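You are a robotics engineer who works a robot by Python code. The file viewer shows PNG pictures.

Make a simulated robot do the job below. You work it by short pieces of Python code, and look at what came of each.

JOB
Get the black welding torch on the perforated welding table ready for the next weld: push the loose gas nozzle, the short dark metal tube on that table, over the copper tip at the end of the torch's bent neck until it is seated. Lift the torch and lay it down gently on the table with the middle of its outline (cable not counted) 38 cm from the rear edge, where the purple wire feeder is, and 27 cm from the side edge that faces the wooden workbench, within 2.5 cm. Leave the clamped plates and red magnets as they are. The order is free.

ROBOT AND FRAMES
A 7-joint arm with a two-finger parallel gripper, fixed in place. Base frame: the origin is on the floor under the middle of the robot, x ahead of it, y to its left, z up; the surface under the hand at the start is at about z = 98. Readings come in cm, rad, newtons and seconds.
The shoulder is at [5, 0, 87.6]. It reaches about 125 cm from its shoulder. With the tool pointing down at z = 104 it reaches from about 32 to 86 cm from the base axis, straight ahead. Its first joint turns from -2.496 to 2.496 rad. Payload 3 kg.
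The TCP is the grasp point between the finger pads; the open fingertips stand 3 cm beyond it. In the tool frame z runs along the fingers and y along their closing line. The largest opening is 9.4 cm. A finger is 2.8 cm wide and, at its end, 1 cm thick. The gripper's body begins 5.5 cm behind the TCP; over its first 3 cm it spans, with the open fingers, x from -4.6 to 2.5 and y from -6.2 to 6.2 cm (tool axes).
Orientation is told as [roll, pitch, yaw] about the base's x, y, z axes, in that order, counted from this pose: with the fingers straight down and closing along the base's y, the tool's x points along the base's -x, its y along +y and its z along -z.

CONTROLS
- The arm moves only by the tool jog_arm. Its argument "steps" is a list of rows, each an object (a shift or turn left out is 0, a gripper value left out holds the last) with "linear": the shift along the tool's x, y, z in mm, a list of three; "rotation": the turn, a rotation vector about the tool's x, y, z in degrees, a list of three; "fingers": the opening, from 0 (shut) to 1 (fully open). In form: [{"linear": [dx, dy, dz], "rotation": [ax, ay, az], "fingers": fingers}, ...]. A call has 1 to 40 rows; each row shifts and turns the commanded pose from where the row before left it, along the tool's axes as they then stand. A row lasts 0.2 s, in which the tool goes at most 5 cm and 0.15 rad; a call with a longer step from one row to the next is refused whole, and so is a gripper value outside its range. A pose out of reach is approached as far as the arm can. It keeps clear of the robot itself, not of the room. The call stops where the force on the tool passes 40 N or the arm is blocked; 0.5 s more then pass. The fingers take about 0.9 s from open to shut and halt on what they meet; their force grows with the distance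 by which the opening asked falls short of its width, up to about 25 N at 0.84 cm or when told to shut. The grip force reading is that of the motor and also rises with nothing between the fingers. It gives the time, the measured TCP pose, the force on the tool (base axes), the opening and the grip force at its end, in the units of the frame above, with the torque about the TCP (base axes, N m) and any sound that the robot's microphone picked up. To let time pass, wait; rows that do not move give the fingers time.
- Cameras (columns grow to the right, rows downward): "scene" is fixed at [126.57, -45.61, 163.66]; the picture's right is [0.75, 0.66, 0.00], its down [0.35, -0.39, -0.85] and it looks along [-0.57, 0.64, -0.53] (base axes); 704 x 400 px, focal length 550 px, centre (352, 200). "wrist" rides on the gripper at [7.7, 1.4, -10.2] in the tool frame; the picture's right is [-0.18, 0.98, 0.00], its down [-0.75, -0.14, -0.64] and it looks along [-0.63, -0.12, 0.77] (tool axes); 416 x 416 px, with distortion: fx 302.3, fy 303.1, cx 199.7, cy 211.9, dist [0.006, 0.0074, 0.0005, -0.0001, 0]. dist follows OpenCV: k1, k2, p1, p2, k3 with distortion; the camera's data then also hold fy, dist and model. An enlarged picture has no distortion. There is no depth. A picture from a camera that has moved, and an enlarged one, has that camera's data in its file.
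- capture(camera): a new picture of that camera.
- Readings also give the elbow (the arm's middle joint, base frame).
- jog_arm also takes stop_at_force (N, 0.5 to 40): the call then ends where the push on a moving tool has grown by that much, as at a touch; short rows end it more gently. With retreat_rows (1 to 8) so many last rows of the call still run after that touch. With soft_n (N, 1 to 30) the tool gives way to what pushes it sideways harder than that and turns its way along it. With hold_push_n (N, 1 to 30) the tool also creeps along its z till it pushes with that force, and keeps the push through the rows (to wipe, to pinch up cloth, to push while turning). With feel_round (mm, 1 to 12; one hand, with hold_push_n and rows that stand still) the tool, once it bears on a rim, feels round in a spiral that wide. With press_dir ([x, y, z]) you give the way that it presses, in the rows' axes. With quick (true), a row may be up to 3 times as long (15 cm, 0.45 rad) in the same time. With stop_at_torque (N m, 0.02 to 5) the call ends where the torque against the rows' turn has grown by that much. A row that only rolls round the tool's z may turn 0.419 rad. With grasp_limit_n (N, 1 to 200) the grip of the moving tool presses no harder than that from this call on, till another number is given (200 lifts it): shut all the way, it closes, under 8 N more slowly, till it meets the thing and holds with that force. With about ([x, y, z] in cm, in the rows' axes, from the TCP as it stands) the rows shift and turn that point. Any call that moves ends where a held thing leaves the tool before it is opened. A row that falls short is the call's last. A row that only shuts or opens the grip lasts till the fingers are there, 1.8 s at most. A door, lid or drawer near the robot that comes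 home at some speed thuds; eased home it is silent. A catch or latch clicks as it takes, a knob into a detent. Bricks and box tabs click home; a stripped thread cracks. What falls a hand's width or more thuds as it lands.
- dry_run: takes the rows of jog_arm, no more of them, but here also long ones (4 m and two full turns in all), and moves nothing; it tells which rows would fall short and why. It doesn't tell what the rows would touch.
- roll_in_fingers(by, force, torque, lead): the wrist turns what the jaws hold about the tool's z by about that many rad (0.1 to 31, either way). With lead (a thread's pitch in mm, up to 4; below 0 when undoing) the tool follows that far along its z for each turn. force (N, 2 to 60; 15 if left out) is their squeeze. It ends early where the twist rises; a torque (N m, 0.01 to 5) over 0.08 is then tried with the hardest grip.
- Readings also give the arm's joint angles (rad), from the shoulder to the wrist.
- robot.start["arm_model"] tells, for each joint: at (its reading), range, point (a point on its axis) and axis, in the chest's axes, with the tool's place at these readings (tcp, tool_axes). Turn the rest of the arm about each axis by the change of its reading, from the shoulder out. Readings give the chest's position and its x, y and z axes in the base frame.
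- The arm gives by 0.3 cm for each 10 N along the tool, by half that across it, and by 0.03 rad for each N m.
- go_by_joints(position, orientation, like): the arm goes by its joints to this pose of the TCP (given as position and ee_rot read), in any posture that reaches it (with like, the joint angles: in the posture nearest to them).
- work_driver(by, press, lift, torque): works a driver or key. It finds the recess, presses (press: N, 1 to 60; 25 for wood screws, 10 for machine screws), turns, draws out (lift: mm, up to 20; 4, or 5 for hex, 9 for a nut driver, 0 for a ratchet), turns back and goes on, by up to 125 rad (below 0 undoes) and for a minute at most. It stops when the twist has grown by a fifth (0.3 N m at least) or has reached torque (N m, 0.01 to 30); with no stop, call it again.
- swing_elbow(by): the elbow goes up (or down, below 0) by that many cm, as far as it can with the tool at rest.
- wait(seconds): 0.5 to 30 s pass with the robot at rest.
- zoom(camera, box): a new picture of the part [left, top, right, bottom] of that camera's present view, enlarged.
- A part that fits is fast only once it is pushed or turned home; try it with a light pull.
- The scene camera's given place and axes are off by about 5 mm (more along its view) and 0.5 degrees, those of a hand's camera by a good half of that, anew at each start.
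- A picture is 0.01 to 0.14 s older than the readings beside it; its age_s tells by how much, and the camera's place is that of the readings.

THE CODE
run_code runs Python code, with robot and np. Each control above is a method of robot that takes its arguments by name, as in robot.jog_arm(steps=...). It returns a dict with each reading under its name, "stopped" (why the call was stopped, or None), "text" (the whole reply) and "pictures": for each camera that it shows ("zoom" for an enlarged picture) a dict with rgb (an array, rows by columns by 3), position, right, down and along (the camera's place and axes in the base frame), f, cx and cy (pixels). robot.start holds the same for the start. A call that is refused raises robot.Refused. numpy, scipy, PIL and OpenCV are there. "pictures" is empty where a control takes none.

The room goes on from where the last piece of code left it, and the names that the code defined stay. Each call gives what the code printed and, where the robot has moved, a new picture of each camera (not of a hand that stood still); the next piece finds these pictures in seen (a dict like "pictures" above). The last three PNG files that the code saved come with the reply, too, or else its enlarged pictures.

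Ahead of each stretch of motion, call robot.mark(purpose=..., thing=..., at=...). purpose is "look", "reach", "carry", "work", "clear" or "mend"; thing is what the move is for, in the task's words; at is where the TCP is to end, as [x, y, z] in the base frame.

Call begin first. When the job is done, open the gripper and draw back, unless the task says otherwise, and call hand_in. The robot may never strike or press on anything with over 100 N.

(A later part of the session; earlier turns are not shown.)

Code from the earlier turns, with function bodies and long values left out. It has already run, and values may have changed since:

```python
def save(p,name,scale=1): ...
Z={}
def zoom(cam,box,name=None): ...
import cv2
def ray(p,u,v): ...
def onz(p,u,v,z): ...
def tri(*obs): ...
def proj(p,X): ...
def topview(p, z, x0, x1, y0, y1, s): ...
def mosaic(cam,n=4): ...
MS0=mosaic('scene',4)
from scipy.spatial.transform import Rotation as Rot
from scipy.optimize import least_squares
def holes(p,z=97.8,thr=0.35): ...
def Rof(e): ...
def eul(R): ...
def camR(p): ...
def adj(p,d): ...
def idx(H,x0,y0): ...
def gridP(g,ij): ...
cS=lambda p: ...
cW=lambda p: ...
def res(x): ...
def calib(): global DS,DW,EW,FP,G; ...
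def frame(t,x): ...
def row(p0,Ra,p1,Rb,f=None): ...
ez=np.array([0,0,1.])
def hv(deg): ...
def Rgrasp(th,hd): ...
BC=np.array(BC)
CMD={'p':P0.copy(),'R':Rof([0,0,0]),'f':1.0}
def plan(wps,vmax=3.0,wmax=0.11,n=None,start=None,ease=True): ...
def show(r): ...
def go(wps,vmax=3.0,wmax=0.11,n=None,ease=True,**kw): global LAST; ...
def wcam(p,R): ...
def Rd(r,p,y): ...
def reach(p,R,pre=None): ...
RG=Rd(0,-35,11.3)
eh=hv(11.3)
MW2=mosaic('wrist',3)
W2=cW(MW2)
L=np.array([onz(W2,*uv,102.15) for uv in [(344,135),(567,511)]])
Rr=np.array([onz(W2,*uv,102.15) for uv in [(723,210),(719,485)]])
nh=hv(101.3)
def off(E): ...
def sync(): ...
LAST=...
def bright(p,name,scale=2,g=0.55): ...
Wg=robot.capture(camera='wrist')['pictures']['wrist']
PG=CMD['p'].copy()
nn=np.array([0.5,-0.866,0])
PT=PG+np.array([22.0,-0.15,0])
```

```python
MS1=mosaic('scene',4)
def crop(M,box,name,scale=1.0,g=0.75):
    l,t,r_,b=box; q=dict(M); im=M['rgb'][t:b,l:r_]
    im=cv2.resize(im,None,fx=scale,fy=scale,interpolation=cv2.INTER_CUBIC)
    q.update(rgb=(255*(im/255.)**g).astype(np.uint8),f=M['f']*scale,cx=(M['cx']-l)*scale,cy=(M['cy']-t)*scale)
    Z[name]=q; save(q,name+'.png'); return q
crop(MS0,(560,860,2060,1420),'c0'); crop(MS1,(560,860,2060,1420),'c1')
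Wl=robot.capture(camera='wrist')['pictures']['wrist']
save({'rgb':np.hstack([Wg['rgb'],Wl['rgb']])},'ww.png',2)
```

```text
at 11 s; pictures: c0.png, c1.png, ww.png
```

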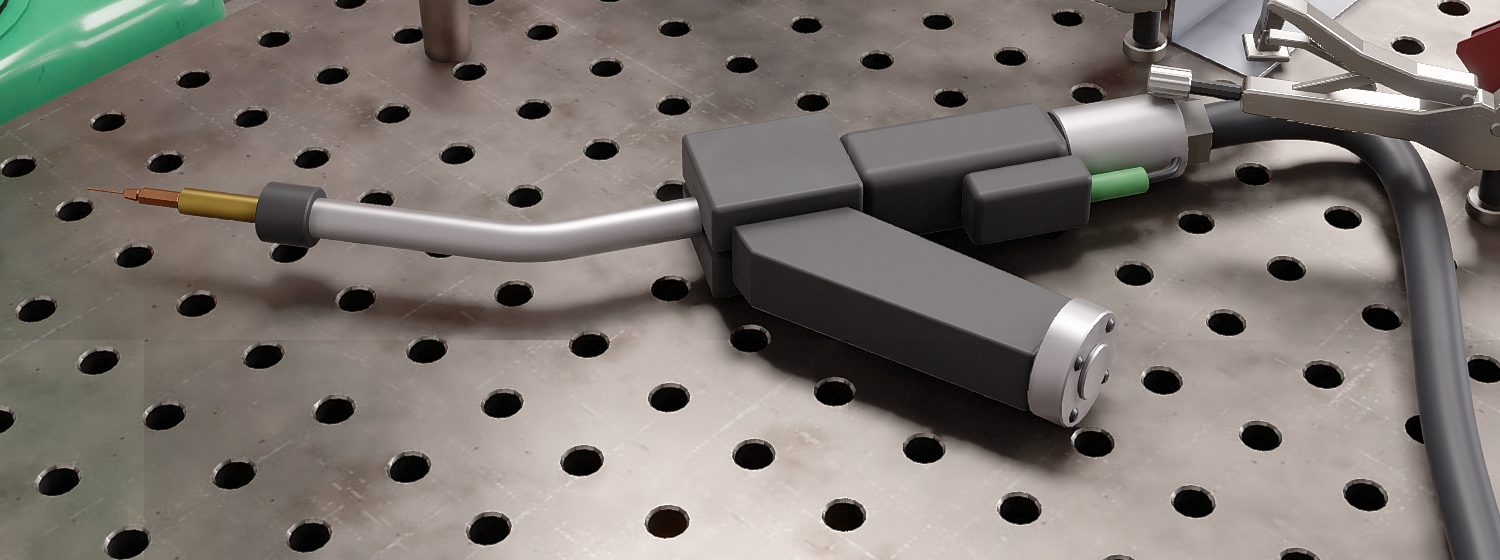

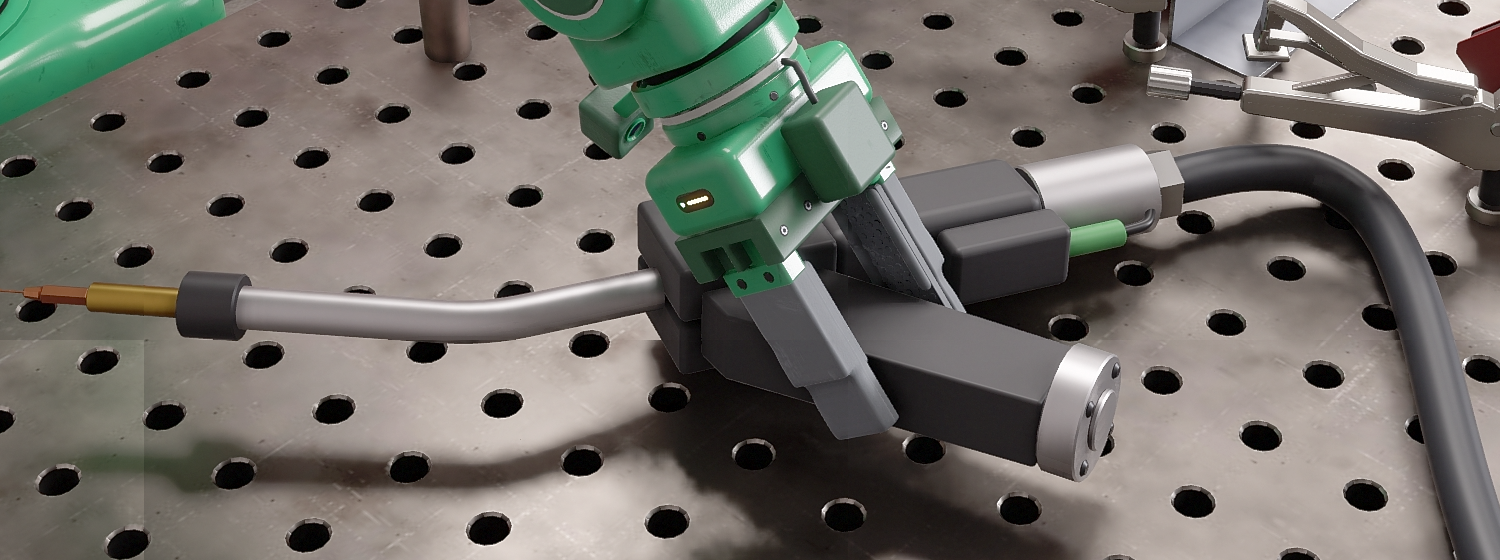

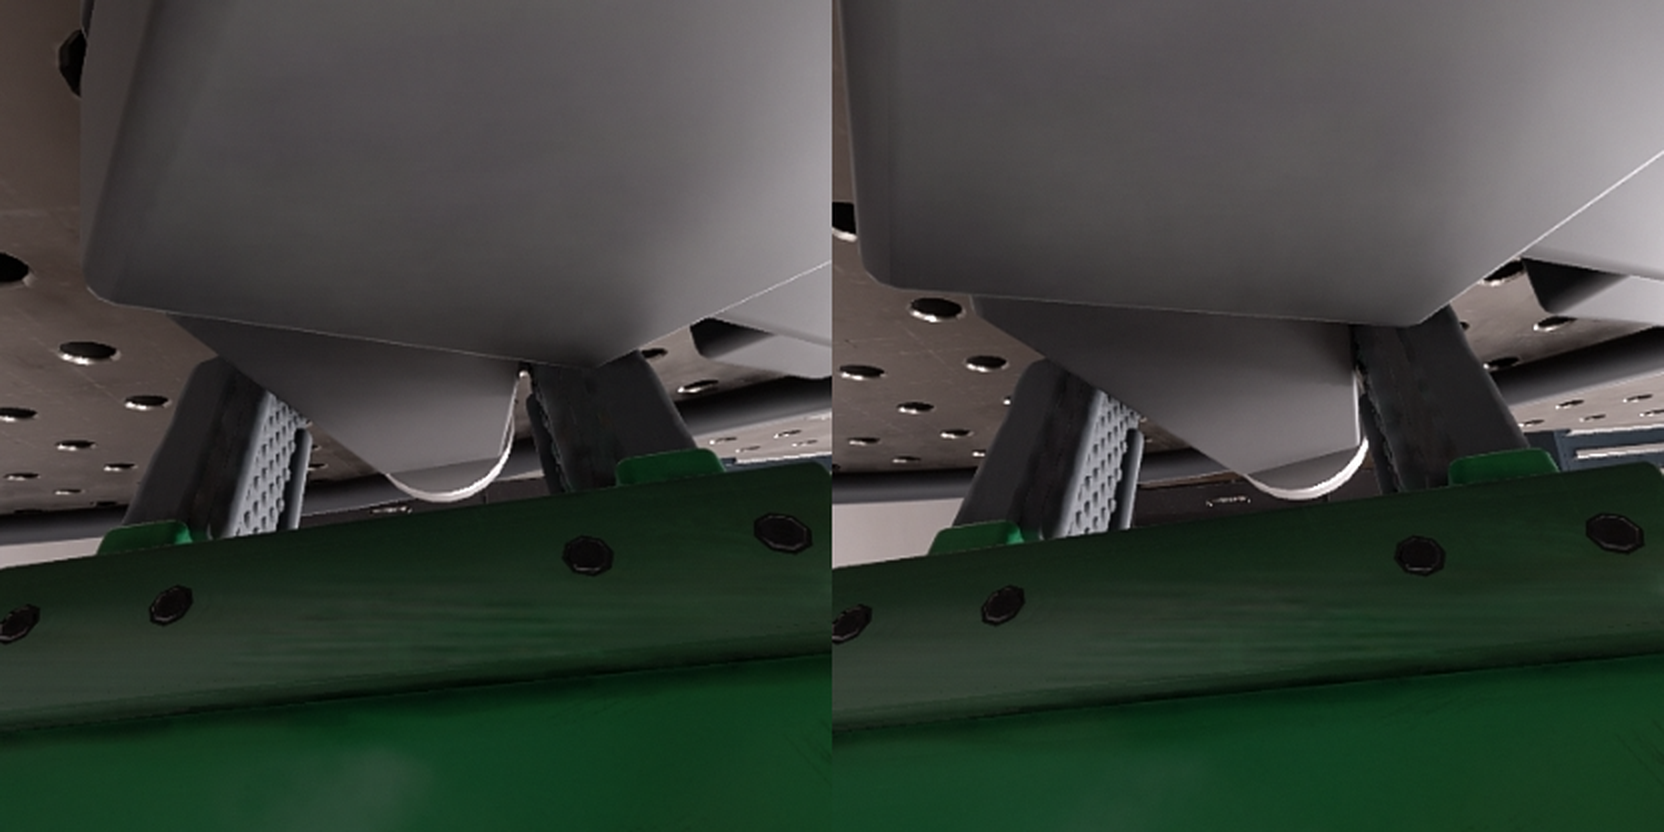

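```python
c0=cS(Z['c0'])
TZ=97.95
TM={'wire':onz(c0,87,189,101.08),'tip':onz(c0,124,193,101.08),'boss':onz(c0,1098,373,100.5),'nut':onz(c0,1212,134,101.0),'green':onz(c0,1147,179,100.3),
    'box':onz(c0,981,196,101.9),'B':onz(c0,1031,356,102.19),'blk0':onz(c0,685,138,103.14),'Abot':onz(c0,752,308,98.95)}
wg=cW(Wg)
TM['w1']=onz(wg,97/2,298/2,103.15); TM['w2']=onz(wg,597/2,366/2,103.03); TM['wD']=onz(wg,500/2,455/2,102.2)
for k,v in TM.items(): print(k,v)
ub=hv(59.1); vb=hv(-30.9)
def ring(c,ax,r):
    e1=np.cross(ax,ez);e1/=np.linalg.norm(e1);e2=np.cross(e1,ax)
    return [np.array(c)+r*(e1*np.cos(t)+e2*np.sin(t)) for t in np.linspace(0,2*np.pi,16,endpoint=False)]
root=np.array([69.95,8.59,100.64])
def ax(du): return root+ub*du-0.023*du*ez
print('nut u',(TM['nut']-root)@ub,(TM['nut']-root)@vb)
nu=(TM['nut']-root)@ub
OUT={'cap':np.array(ring(TM['boss']-0.3*eh,eh,2.53)+[TM['boss']]),'rear':np.array(ring(ax(nu),ub,1.65)+ring(ax(nu-1.2),ub,2.12)),'block':BC-5.1*ez,'tip':np.array([TM['tip']]),'wire':np.array([TM['wire']])}
def fitpose(obs):
    c=np.array([79.4,10.5,100.5])
    def f(x):
        Rm=Rot.from_rotvec(x[3:]).as_matrix()
        return np.concatenate([(proj(p,Rm@(TM[k]-c)+c+x[:3])[0]-uv)*w for p,k,uv,w in obs])
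    s=least_squares(f,np.r_[np.array(LAST['position'])-PG if CMD['f']==0 else [22,0,0],0,0,0])
    Rm=Rot.from_rotvec(s.x[3:]).as_matrix(); T=lambda X:(np.atleast_2d(X)-c)@Rm.T+c+s.x[:3]
    print('shift',s.x[:3],'rot deg',np.degrees(s.x[3:]),'res',np.round(s.fun,1))
    print({k:round(T(v)[:,2].min()-TZ,2) for k,v in OUT.items()})
    return T,Rm
def mids(T):
    o=[]
    for ks in (['cap','rear','block','wire'],['cap','rear','block','tip']):
        X=T(np.vstack([OUT[k] for k in ks])); o.append((X.min(0)+X.max(0))[:2]/2)
    return np.array(o)
print(mids(lambda X:X))
c1=cS(Z['c1']); wl=cW(Wl)
T1,Rm1=fitpose([(c1,'tip',(23,292),1),(c1,'boss',(1106,420),1),(c1,'nut',(1183,184),1),(c1,'green',(1125,232),1),(c1,'box',(960,254),1),(c1,'B',(1041,401),1),(c1,'blk0',(641,205),1),(c1,'Abot',(729,381),1),
 (wl,'w1',((873-832)/2,281/2),1),(wl,'w2',((1412-832)/2,325/2),1),(wl,'wD',((1355-832)/2,445/2),1)])
print(mids(T1))
```

```text
wire [ 48.198  -9.032 101.08 ]
tip [ 49.707  -8.065 101.08 ]
boss [ 89.474  12.659 100.5  ]
nut [ 84.05   29.243 101.   ]
green [ 83.279  25.064 100.3  ]
box [ 79.525  17.211 101.9  ]
B [ 87.839  10.078 102.19 ]
blk0 [ 67.724  10.17  103.14 ]
Abot [74.726  7.202 98.95 ]
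w1 [ 73.235   6.972 103.15 ]
w2 [ 77.05   13.549 103.03 ]
wD [ 87.749  14.196 102.2  ]
nut u 24.96301243970247 1.492674541721232
[[68.937 10.912]
 [69.691 11.396]]
shift [ 3.386 -5.066  1.836] rot deg [-4.749 -3.107  5.5  ] res [ 1.   3.5 -1.5  2.6  1.4  1.4 -1.7  0.8 -2.  -1.1 -4.5  3.8 -1.5  2.8 -5.3  0.9  3.2  3.5  7.9  1.9  0.6  2. ]
{'cap': np.float64(2.18), 'rear': np.float64(0.44), 'block': np.float64(0.91), 'tip': np.float64(5.06), 'wire': np.float64(5.07)}
[[73.301  4.417]
 [74.005  4.971]]
at 11 s; pictures: none, as the robot has not moved
```

```python
TM['w1']=BC[3]+[0.03,-0.03,-0.03]; TM['w2']=BC[2]+[0.05,0.02,0]; TM['wD']=np.array([87.0,14.05,102.2])
T1,Rm1=fitpose([(c1,'tip',(23,292),1),(c1,'boss',(1106,420),1),(c1,'nut',(1183,184),1),(c1,'green',(1125,232),1),(c1,'box',(960,254),1),(c1,'B',(1041,401),1),(c1,'blk0',(641,205),1),(c1,'Abot',(729,381),1),
 (wl,'w1',((873-832)/2,281/2),1),(wl,'w2',((1412-832)/2,325/2),1),(wl,'wD',((1355-832)/2,445/2),1)])
Rc=Rot.from_rotvec(np.radians([3,0,-3])).as_matrix()@RG
r=go([(PG+[6,-5.2,4.2],Rot.from_rotvec(np.radians([1.5,0,-1])).as_matrix()@RG,0),(PG+[13,-3.8,5.5],Rc,0)],vmax=1.4)
zoom('scene',[200,190,640,400],'z_a'); save(Z['z_a'],'z_a.png',2)
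```

```text
shift [ 3.568 -5.071  2.054] rot deg [-5.182 -2.889  5.907] res [-1.1  0.2  3.1  0.7  2.5  0.8 -0.1 -0.1  0.6 -2.7  0.7  1.7  0.3  0.5 -2.7 -1.  -1.5  0.4  1.3 -2.6  0.7  2.2]
{'cap': np.float64(2.34), 'rear': np.float64(0.5), 'block': np.float64(1.12), 'tip': np.float64(5.55), 'wire': np.float64(5.57)}
11 rows; aim [ 92.4    6.83 107.53] [ 0.063 -0.619  0.108]
time: 13.5
position: [92.56, 7.1, 107.45]
ee_rot: [0.034, -0.612, 0.124]
contact_force: [-0.5, 1.3, -19.0]
wrist_torque: [-0.76, 0.02, -0.08]
opening: 5.38
gripper_force: 24.8
joint angles: [-0.321, 0.279, 0.19, 0.206, -0.159, 0.281, -0.112]
elbow: [53.06, 2.36, 133.54]
joints allow a turn about the tool's z of: [3.316, -2.793]
chest position: [0.08, -0.06, 96.37]
chest axes: [[1.0, -0.0004, -0.0003], [0.0004, 1.0, -0.0001], [0.0003, 0.0001, 1.0]]
z_a {'position': array([126.57, -45.61, 163.66]), 'right': array([0.748, 0.664, 0.   ]), 'down': array([ 0.349, -0.393, -0.851]), 'along': array([-0.565,  0.636, -0.525]), 'f': 879.2, 'cx': 243.2, 'cy': 80.0, 'age_s': 0.138, 'rgb': (400, 704, 3)}
at 14 s; pictures: scene, wrist, z_a.png
```

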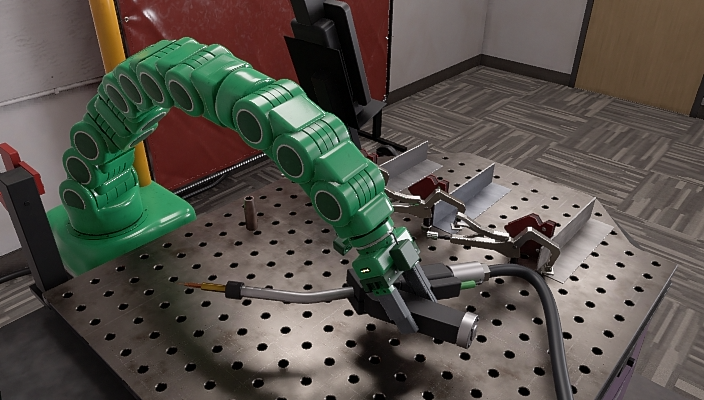

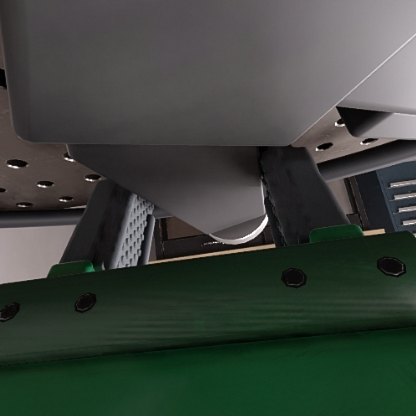

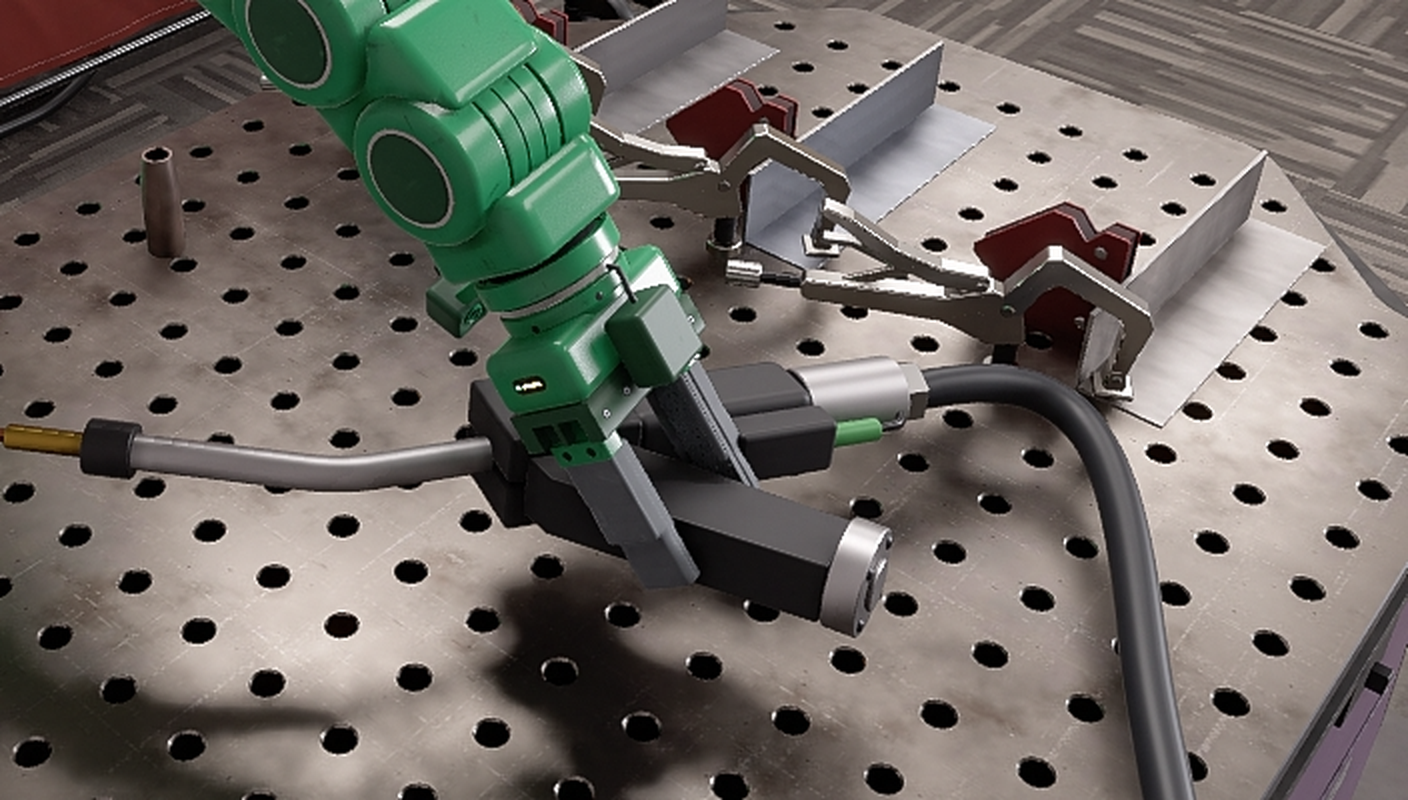

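```python
MS2=mosaic('scene',4)
crop(MS2,(700,980,2400,1600),'c2')
Wl=robot.capture(camera='wrist')['pictures']['wrist']
bright(Wl,'ww.png',2,0.7)
```

```text
at 14 s; pictures: c2.png, ww.png
```

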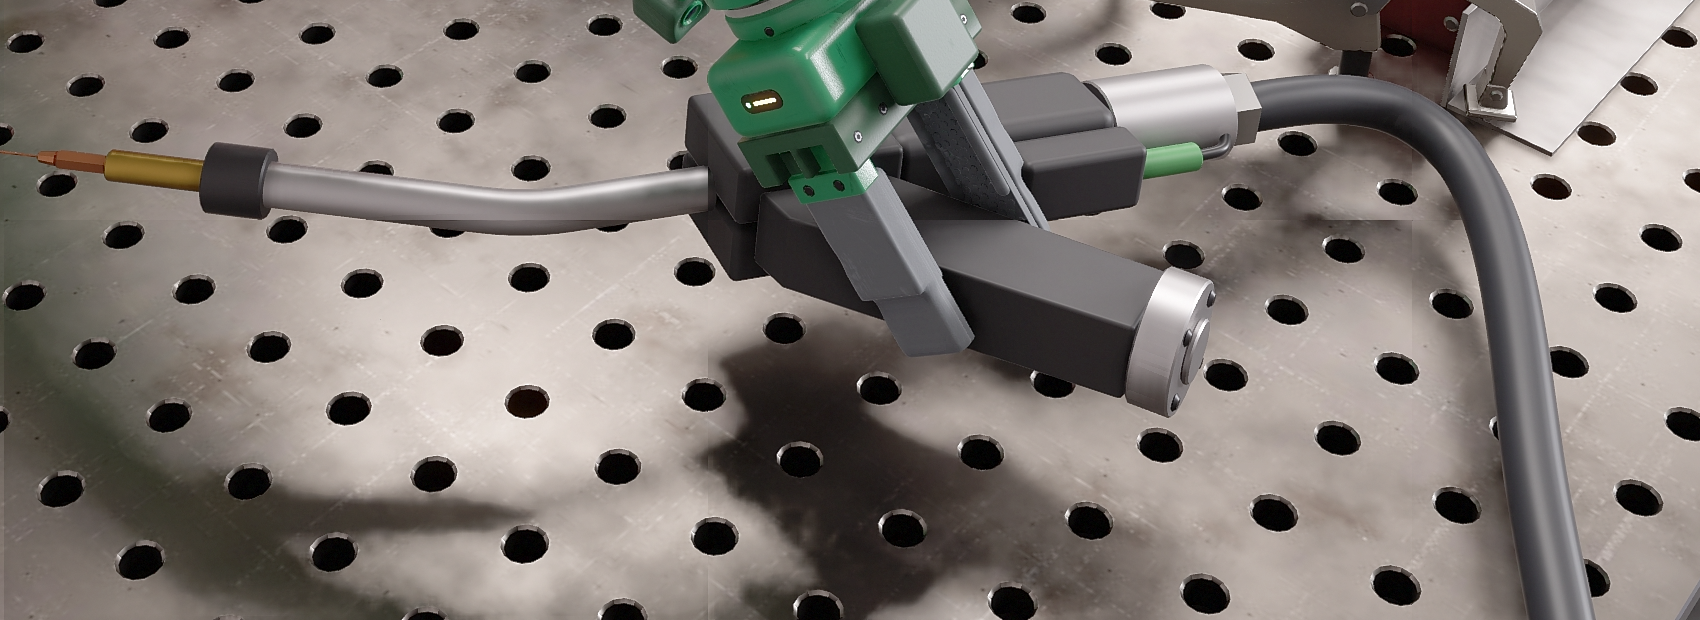

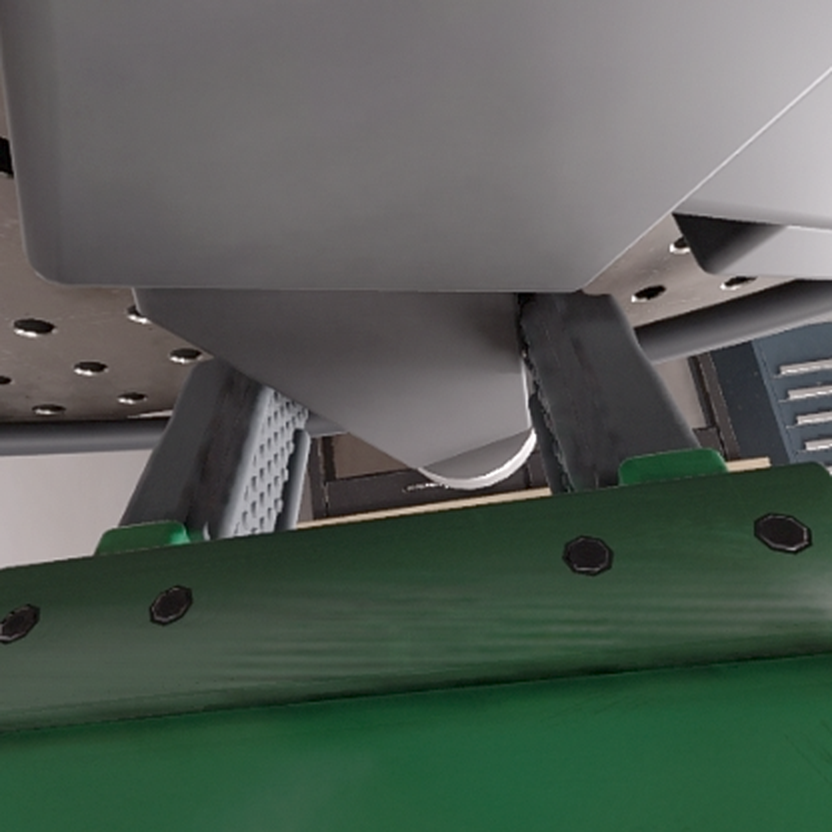

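```python
c2=cS(Z['c2']); wl=cW(Wl)
T2,Rm2=fitpose([(c2,'tip',(37,157),1),(c2,'boss',(1199,351),1),(c2,'nut',(1261,107),1),(c2,'green',(1201,157),1),(c2,'box',(1031,175),1),(c2,'B',(1130,327),1),(c2,'blk0',(692,99),1),(c2,'Abot',(782,286),.5),
 (wl,'w1',(45/2,277/2),1),(wl,'w2',(575/2,289/2),1),(wl,'wD',(530/2,425/2),1)])
print(mids(T2))
TGT=np.array([118.55-27,-26.5+38])
M0=mids(lambda X:X).mean(0)
tr=np.r_[TGT-M0-0.3*hv(31)[:2],0]; print(TGT,M0,tr)
def toolfor(T,Rm):
    Pn=np.array(LAST['position']);Rn=Rof(LAST['ee_rot'])
    c=np.array([79.4,10.5,100.5]); Pl=Rm.T@(Pn-T(c)[0])+c
    return Pl+tr,Rm.T@Rn
PT,RT=toolfor(T2,Rm2); print(PT,np.degrees(eul(RT)))
for uv in [(1530,380),(1545,500),(1560,615)]: print('cable',onz(c2,*uv,99.1))
sync()
for dz in (0,2,4): print(reach(PT+dz*ez,RT)[:200])
```

```text
shift [12.935 -3.872  5.193] rot deg [-7.748 -2.706  3.338] res [ 0.1 -0.4  2.2  2.2  1.1  3.5 -1.5 -0.4  0.1 -9.1  3.4  1.8 -0.2  0.7 -0.6  1.7 -2.1 -0.3  1.5 -2.5 -1.   3.5]
{'cap': np.float64(5.37), 'rear': np.float64(2.85), 'block': np.float64(4.06), 'tip': np.float64(9.56), 'wire': np.float64(9.63)}
[[82.433  6.164]
 [83.158  6.688]]
[91.55 11.5 ] [69.314 11.154] [21.979  0.191  0.   ]
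[101.708  10.907 102.29 ] [ 11.432 -32.733  -1.537]
cable [109.921  23.298  99.1  ]
cable [112.931  17.842  99.1  ]
cable [115.515  13.201  99.1  ]
every row is in reach
every row is in reach
every row is in reach
at 14 s; pictures: scene, wrist
```

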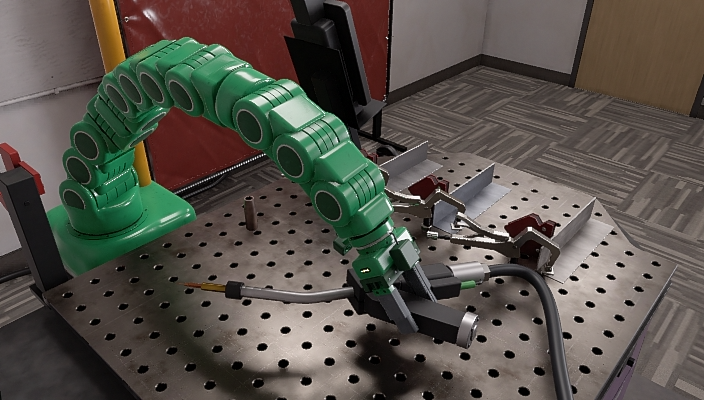

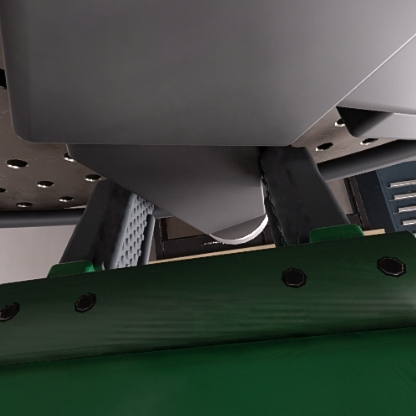

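```python
robot.mark(purpose='carry',thing='welding torch',at=[float(v) for v in PT])
Rn=Rof(LAST['ee_rot'])
RT1=Rot.from_rotvec(np.radians([-1.5,0,0])).as_matrix()@RT
Rmid=Rot.from_rotvec(0.6*Rot.from_matrix(RT1@Rn.T).as_rotvec()).as_matrix()@Rn
r=go([(PT+[-3,-1.6,4.3],Rmid,0),(PT+2.0*ez,RT1,0)],vmax=1.4)
MS3=mosaic('scene',4)
crop(MS3,(950,1000,2750,1600),'c3')
Wl=robot.capture(camera='wrist')['pictures']['wrist']
bright(Wl,'ww.png',2,0.7)
```

```text
11 rows; aim [101.708  10.907 104.29 ] [ 0.168 -0.572 -0.01 ]
time: 16.1
position: [101.34, 10.36, 105.71]
ee_rot: [0.179, -0.585, -0.021]
contact_force: [0.3, 0.3, -1.3]
wrist_torque: [0.02, -0.01, -0.03]
opening: 0.02
gripper_force: 19.1
joint angles: [-0.342, 0.461, 0.18, -0.059, 0.122, 0.468, -0.051]
elbow: [61.66, 6.48, 119.96]
joints allow a turn about the tool's z of: [2.967, -3.142]
chest position: [0.06, -0.07, 96.37]
chest axes: [[1.0, -0.0004, -0.0001], [0.0004, 1.0, 0.0], [0.0001, 0.0, 1.0]]
stopped in row 10: the held thing left the tool; the commanded pose is now the measured one
at 16 s; pictures: scene, wrist, c3.png, ww.png
```

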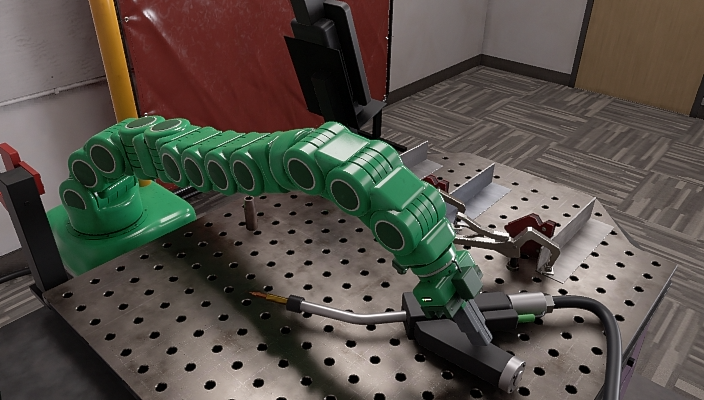

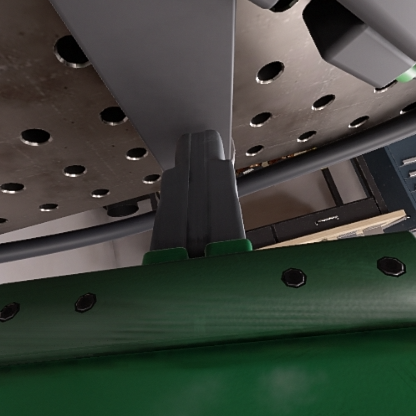

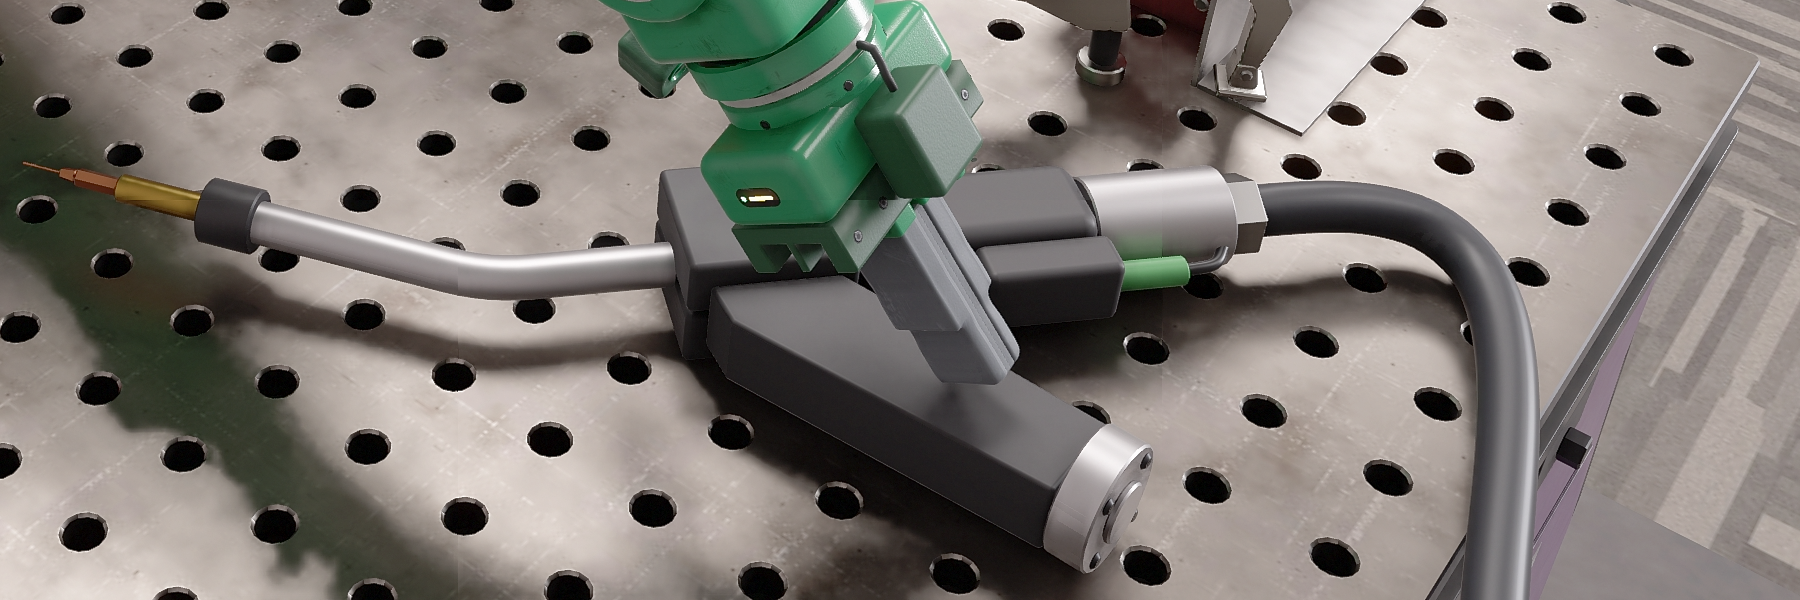

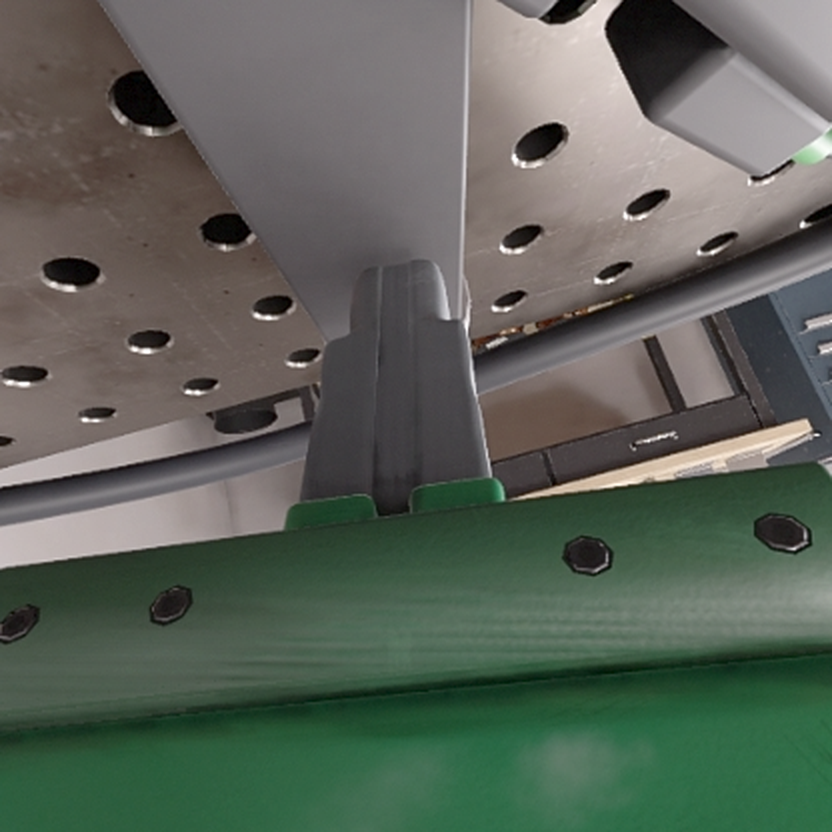

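```python
c3=cS(Z['c3']); wl=cW(Wl)
obs3=[(c3,'wire',(22,163),1),(c3,'tip',(60,173),1),(c3,'boss',(1130,513),1),(c3,'nut',(1267,220),1),(c3,'green',(1188,271),1),(c3,'B',(1056,490),1),(c3,'blk0',(663,173),1),(c3,'Abot',(727,378),.5)]
def fitflat(obs):
    c=np.array([79.4,10.5,100.5])
    def mk(x):
        Rm=Rot.from_rotvec([0,0,x[2]]).as_matrix(); return (lambda X:(np.atleast_2d(X)-c)@Rm.T+c+[x[0],x[1],0]),Rm
    s=least_squares(lambda x:np.concatenate([(proj(p,mk(x)[0](TM[k]))[0]-uv)*w for p,k,uv,w in obs]),[22,0,0])
    print('shift',s.x[:2],'yaw',np.degrees(s.x[2]),np.round(s.fun,1)); return mk(s.x)
T3,Rm3=fitflat(obs3); print(mids(T3),'carried middle',T3(np.r_[M0,100.5]),TGT)
print(proj(wl,T3(TM['box']))*2,proj(wl,T3(TM['B']))*2, T3(TM['wire']))
# cable: match scene centre line with wrist centre line
cw=np.array([(0,507),(150,480),(305,443),(480,373),(650,313),(830,243)])/2
cwl=np.vstack([np.linspace(cw[i],cw[i+1],30) for i in range(len(cw)-1)])
for uv in [(1400,212),(1470,260),(1500,340),(1508,450),(1497,595)]:
    b=min([tri((c3,*uv),(wl,*q))+(q,) for q in cwl],key=lambda t:t[1][0]); print(uv,b)
MW3=mosaic('wrist',3); bright(MW3,'MW3.png',1,0.8)
```

```text
shift [19.792 -0.053] yaw -8.828103618679249 [-0.9 -0.5 -1.  -1.7  1.5  0.4 -2.   3.  -1.1 -1.1  1.  -0.8  1.8  0.5  0.8  0.1]
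[[87.42  13.098]
 [88.239 13.461]] carried middle [[ 89.326  12.641 100.5  ]] [91.55 11.5 ]
[[663.391 109.472]] [[342.63  359.378]] [[ 65.362  -4.066 101.08 ]]
(1400, 212) (array([111.429,  28.931, 102.185]), [1.4513748539925182, 1.4513748539925255], array([415. , 121.5]))
(1470, 260) (array([114.088,  30.743, 100.671]), [0.9229362366625595, 0.92293623666254], array([415. , 121.5]))
(1500, 340) (array([116.094,  30.109,  99.31 ]), [0.03688447827627475, 0.03688447827627415], array([399.483, 127.534]))
(1508, 450) (array([118.37 ,  24.692,  99.134]), [0.028452304935544095, 0.028452304935525297], array([334.31 , 152.879]))
(1497, 595) (array([120.453,  17.878,  98.929]), [0.040670742620335765, 0.040670742620319264], array([266.379, 177.19 ]))
at 16 s; pictures: MW3.png
```

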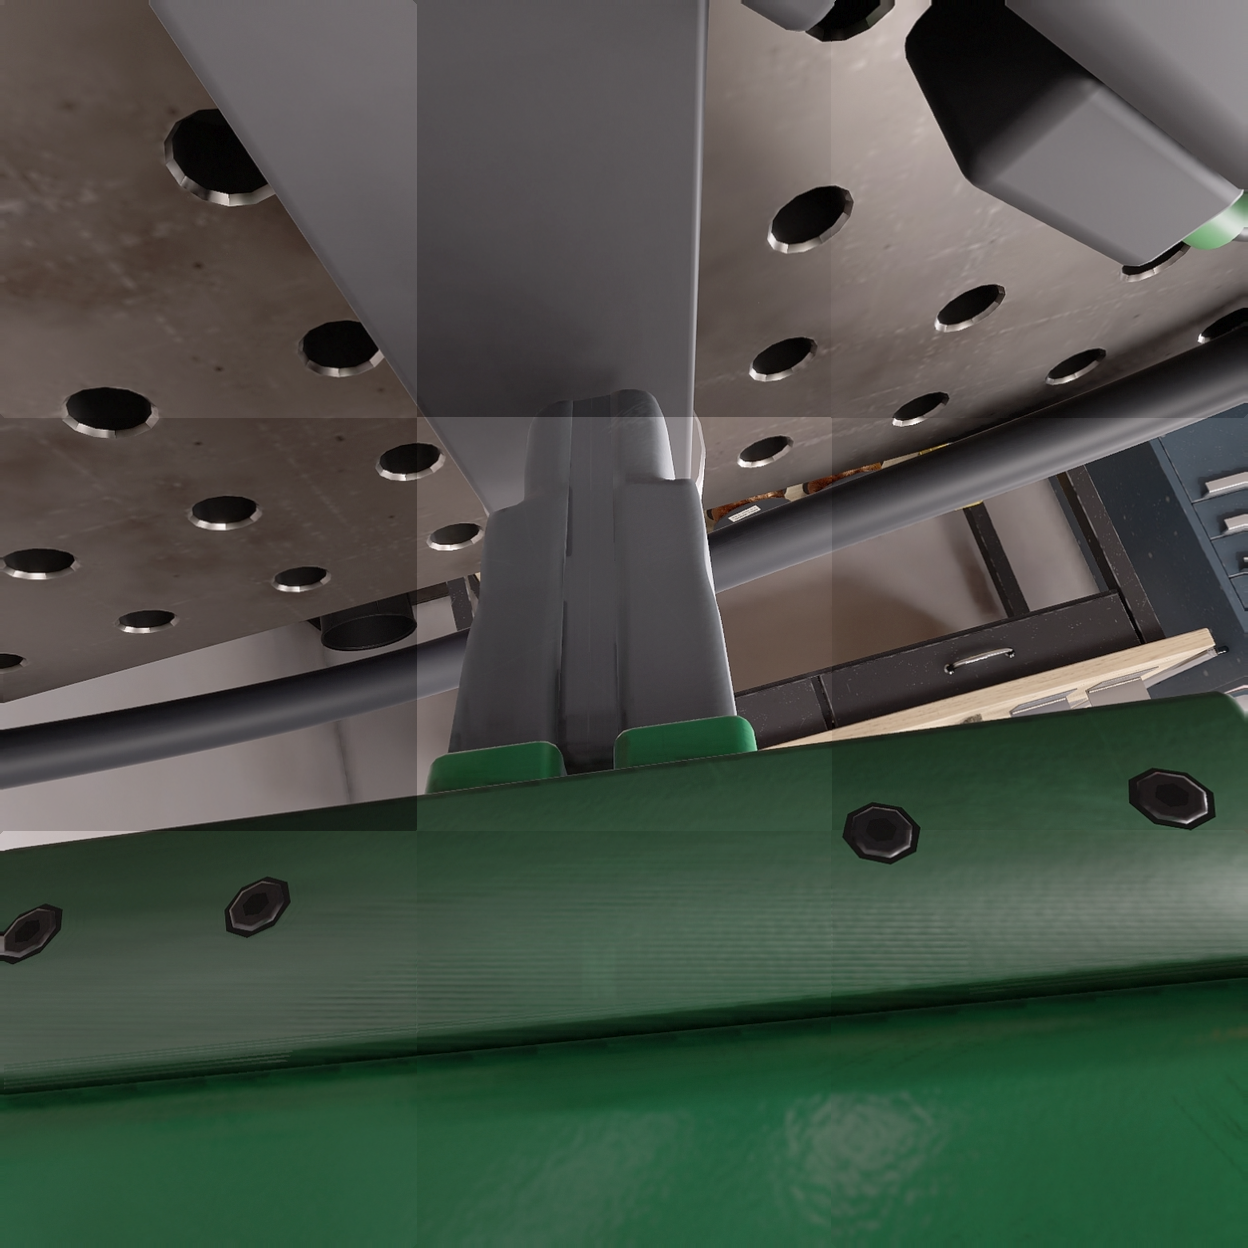

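```python
NT=tri((cS(Z['z_noz']),345.5,122.5),(adj(cW(Z['w_noz']),EW[0]),214.5,261.5))[0]; print(NT)
TH=50; DG=1.4
RN=Rgrasp(TH,175); PN=np.array([NT[0],NT[1],TZ+3.5])-DG*RN[:,2]
print(PN,np.degrees(eul(RN)))
sync(); CMD['f']=0.0
wp=[(CMD['p']+[-4,0,4.5],Rd(7,-31,-1),0.12),((76,11,116),Rd(0,5,-3),0.55),(PN-11*RN[:,2]+[0,0,0.5],Rd(0,43,-5),0.55),(PN-5.5*RN[:,2],RN,0.55)]
rows,poses=plan(wp,vmax=3.8,wmax=0.12)
print(len(rows),robot.dry_run(steps=rows+[row(poses[-1][0],RN,PN,RN)])['text'])
a=hv(22.5); t=np.radians(TH); RI=frame(a*np.cos(t)-ez*np.sin(t),-a); WE=T3(TM['wire'])[0]
PI=WE-a*4.5-DG*RI[:,2]
print(PI,reach(PI,RI,[(w[0]*np.ones(3),w[1]) for w in wp]+[(PN,RN),(PN+5*ez,RN),(PI-3*a+4*ez,RI)]))
```

```text
[ 47.994  11.998 105.187]
[ 49.063  11.904 102.35 ] [-0. 50. -5.]
18 would fall short: row 10, 11, 12, 13, 14, 15, 16, 17, 18, 19 (row 10: joint 6 at its end (1 is at the shoulder); short by 2.6 cm and 0.087 rad; another posture of the arm reaches the last pose)
[ 60.373  -6.132 102.152] would fall short: row 3, 4, 5, 6 (row 3: joint 6 at its end (1 is at the shoulder); short by 19.3 cm and 0.646 rad; another posture of the arm reaches the last pose)
at 16 s; pictures: scene, wrist
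```

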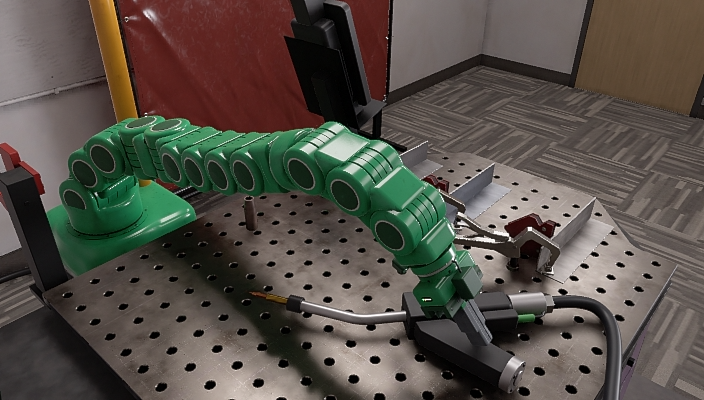

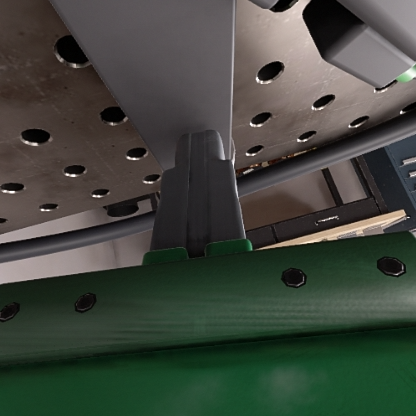

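```python
DATA=[([-0.38607,-0.00367,0.00314,0.31311,-0.00663,0.63338,0.38432],[42.44,14.92,133.06],[17.54,4.6,156.51]),
([-0.33,0.04,0.045,0.346,-0.134,0.447,0.157],[58.53,13.47,126.39],[25.99,4.41,152.81]),
([-0.211,0.145,0.093,0.405,-0.22,0.161,0.045],[76.83,9.9,107.94],[40.89,2.42,141.27]),
([-0.209,0.182,0.089,0.403,-0.215,0.124,0.047],[79.38,10.65,102.03],[44.87,3.56,137.68]),
([-0.209,0.197,0.159,0.358,-0.257,0.166,-0.079],[82.99,5.57,104.03],[46.14,-0.69,137.18]),
([-0.321,0.279,0.19,0.206,-0.159,0.281,-0.112],[92.56,7.1,107.45],[53.06,2.36,133.54]),
([-0.342,0.461,0.18,-0.059,0.122,0.468,-0.051],[101.34,10.36,105.71],[61.66,6.48,119.96])]
def rx(t): c,s=np.cos(t),np.sin(t); return np.array([[1,0,0],[0,c,-s],[0,s,c]])
def ry(t): c,s=np.cos(t),np.sin(t); return np.array([[c,0,s],[0,1,0],[-s,0,c]])
def rz(t): c,s=np.cos(t),np.sin(t); return np.array([[c,-s,0],[s,c,0],[0,0,1]])
def fk(q,L):
    h2,s2,l23,s3,l34,s4,l46,s6,lt=L
    p=np.array([5.05,-0.07,h2]); R=rz(-q[0]); pts=[]
    for Rj,l in [(ry(q[1]),s2),(ry(q[1]),s2),(ry(q[1]),l23),(rx(q[2]),s3),(rx(q[2]),l34),(ry(q[3]),s4),(ry(q[3]),s4),(ry(q[3]),s4),(ry(q[3])@rz(q[4]),l46),(ry(q[5]),s6),(ry(q[5]),s6),(ry(q[5])@rz(q[6]),lt)]:
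        pts.append(p); R=R@Rj; p=p+R[:,2]*l
    return p,R,np.array(pts)
L0=np.array([100,9.,7,9,8,8,14,8,19.5])
s=least_squares(lambda L:np.concatenate([fk(q,L)[0]-p for q,p,e in DATA]+[(L-L0)*0.01]),L0); LK=s.x
print(LK,np.abs(s.fun).max())
for q,p,e in DATA:
    P_,R_,pts=fk(q,LK); print(eul(R_),e,pts[5],pts[6],pts[7])
```

```text
[97.878  7.075 11.637  3.889 10.78   7.775 15.626  8.336 19.599] 0.18405317249109032
[ 0. -0. -0.] [17.54, 4.6, 156.51] [  4.74   -0.282 138.333] [  6.9     0.546 145.756] [ 11.072   2.199 152.105]
[ 0.002 -0.299  0.16 ] [25.99, 4.41, 152.81] [  9.197   0.141 138.07 ] [ 12.712   0.65  144.987] [ 18.221   1.969 150.312]
[-0.001 -0.605  0.198] [40.89, 2.42, 141.27] [ 19.278   0.569 135.332] [ 25.165   0.479 140.409] [ 32.537   1.044 142.814]
[ 0.    -0.613  0.197] [44.87, 3.56, 137.68] [ 22.503   1.327 133.771] [ 28.891   1.387 138.203] [ 36.47    2.021 139.818]
[-0.015 -0.615  0.218] [46.14, -0.69, 137.18] [ 23.906  -0.146 132.704] [ 30.362  -1.104 136.93 ] [ 37.925  -1.375 138.713]
[ 0.036 -0.61   0.124] [53.06, 2.36, 133.54] [ 29.894   3.203 127.737] [ 36.776   2.516 131.289] [ 44.251   2.217 133.408]
[ 0.179 -0.584 -0.019] [61.66, 6.48, 119.96] [ 38.483   7.061 113.26 ] [ 46.042   6.85  115.067] [ 53.481   6.611 117.315]
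at 16 s; pictures: none, as the robot has not moved
```

```python
def ik(p,R,q0):
    f=lambda q:np.r_[fk(q,LK)[0]-p,20*Rot.from_matrix(fk(q,LK)[1].T@R).as_rotvec(),0.5*q[2]]
    s=least_squares(f,q0); return s.x,np.linalg.norm(s.fun[:6])
q=np.array([-0.1,0.3,0,0.2,0,0.3,0])
for i,(p,R,f) in enumerate(poses[2:]+[(PN,RN,0)]):
    q,e=ik(p,R,q); print(i+2,p,round(np.degrees(eul(R))[1]),q,round(e,2))
print(reach([78,10,108],Rd(0,-20,0),[(CMD['p']+[-4,0,4.5],Rd(7,-31,-1))]))
print(reach([60,10,110],Rd(0,0,0),[(CMD['p']+[-4,0,4.5],Rd(7,-31,-1))]))
```

```text
2 [ 99.828  10.36  107.816] -33 [-0.078  0.392 -0.     0.042  0.107  0.405  0.045] 0.0
3 [ 97.73   10.36  109.965] -31 [-0.09   0.367 -0.     0.063  0.074  0.411  0.067] 0.0
4 [ 94.761  10.39  111.517] -28 [-0.102  0.339 -0.     0.088  0.043  0.423  0.094] 0.0
5 [ 91.371  10.487 112.912] -23 [-0.116  0.321 -0.     0.095  0.018  0.461  0.122] 0.0
6 [ 87.709  10.622 114.117] -17 [-0.128  0.311  0.     0.09   0.002  0.515  0.147] 0.0
7 [ 83.925  10.77  115.07 ] -10 [-0.138  0.306 -0.     0.08  -0.004  0.575  0.169] 0.0
8 [ 80.17   10.902 115.715] -3 [-0.145  0.302 -0.     0.073  0.     0.631  0.187] 0.0
9 [ 76.594  10.991 115.993] 4 [-0.147  0.296  0.     0.075  0.016  0.673  0.204] 0.0
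10 [ 73.204  11.031 115.823] 10 [-0.144  0.287 -0.     0.087  0.04   0.703  0.22 ] 0.0
11 [ 69.823  11.055 115.186] 17 [-0.138  0.28  -0.     0.103  0.071  0.728  0.236] 0.0
12 [ 66.489  11.073 114.171] 24 [-0.13   0.273  0.     0.124  0.105  0.747  0.251] 0.0
13 [ 63.244  11.093 112.87 ] 31 [-0.122  0.267 -0.     0.15   0.138  0.759  0.263] 0.0
14 [ 60.133  11.124 111.374] 38 [-0.117  0.261 -0.     0.18   0.164  0.762  0.268] 0.0
15 [ 57.2    11.177 109.766] 43 [-0.114  0.254 -0.     0.211  0.182  0.758  0.266] 0.0
16 [ 54.955  11.346 107.797] 47 [-0.116  0.251  0.     0.239  0.19   0.746  0.258] 0.0
17 [ 53.679  11.49  106.365] 49 [-0.119  0.25   0.     0.256  0.194  0.736  0.252] 0.0
18 [ 53.26   11.537 105.885] 50 [-0.12   0.25   0.     0.262  0.195  0.732  0.249] 0.0
19 [ 49.063  11.904 102.35 ] 50 [-0.137  0.228 -0.     0.327  0.189  0.667  0.226] 0.0
every row is in reach
every row is in reach
at 16 s; pictures: scene, wrist
```

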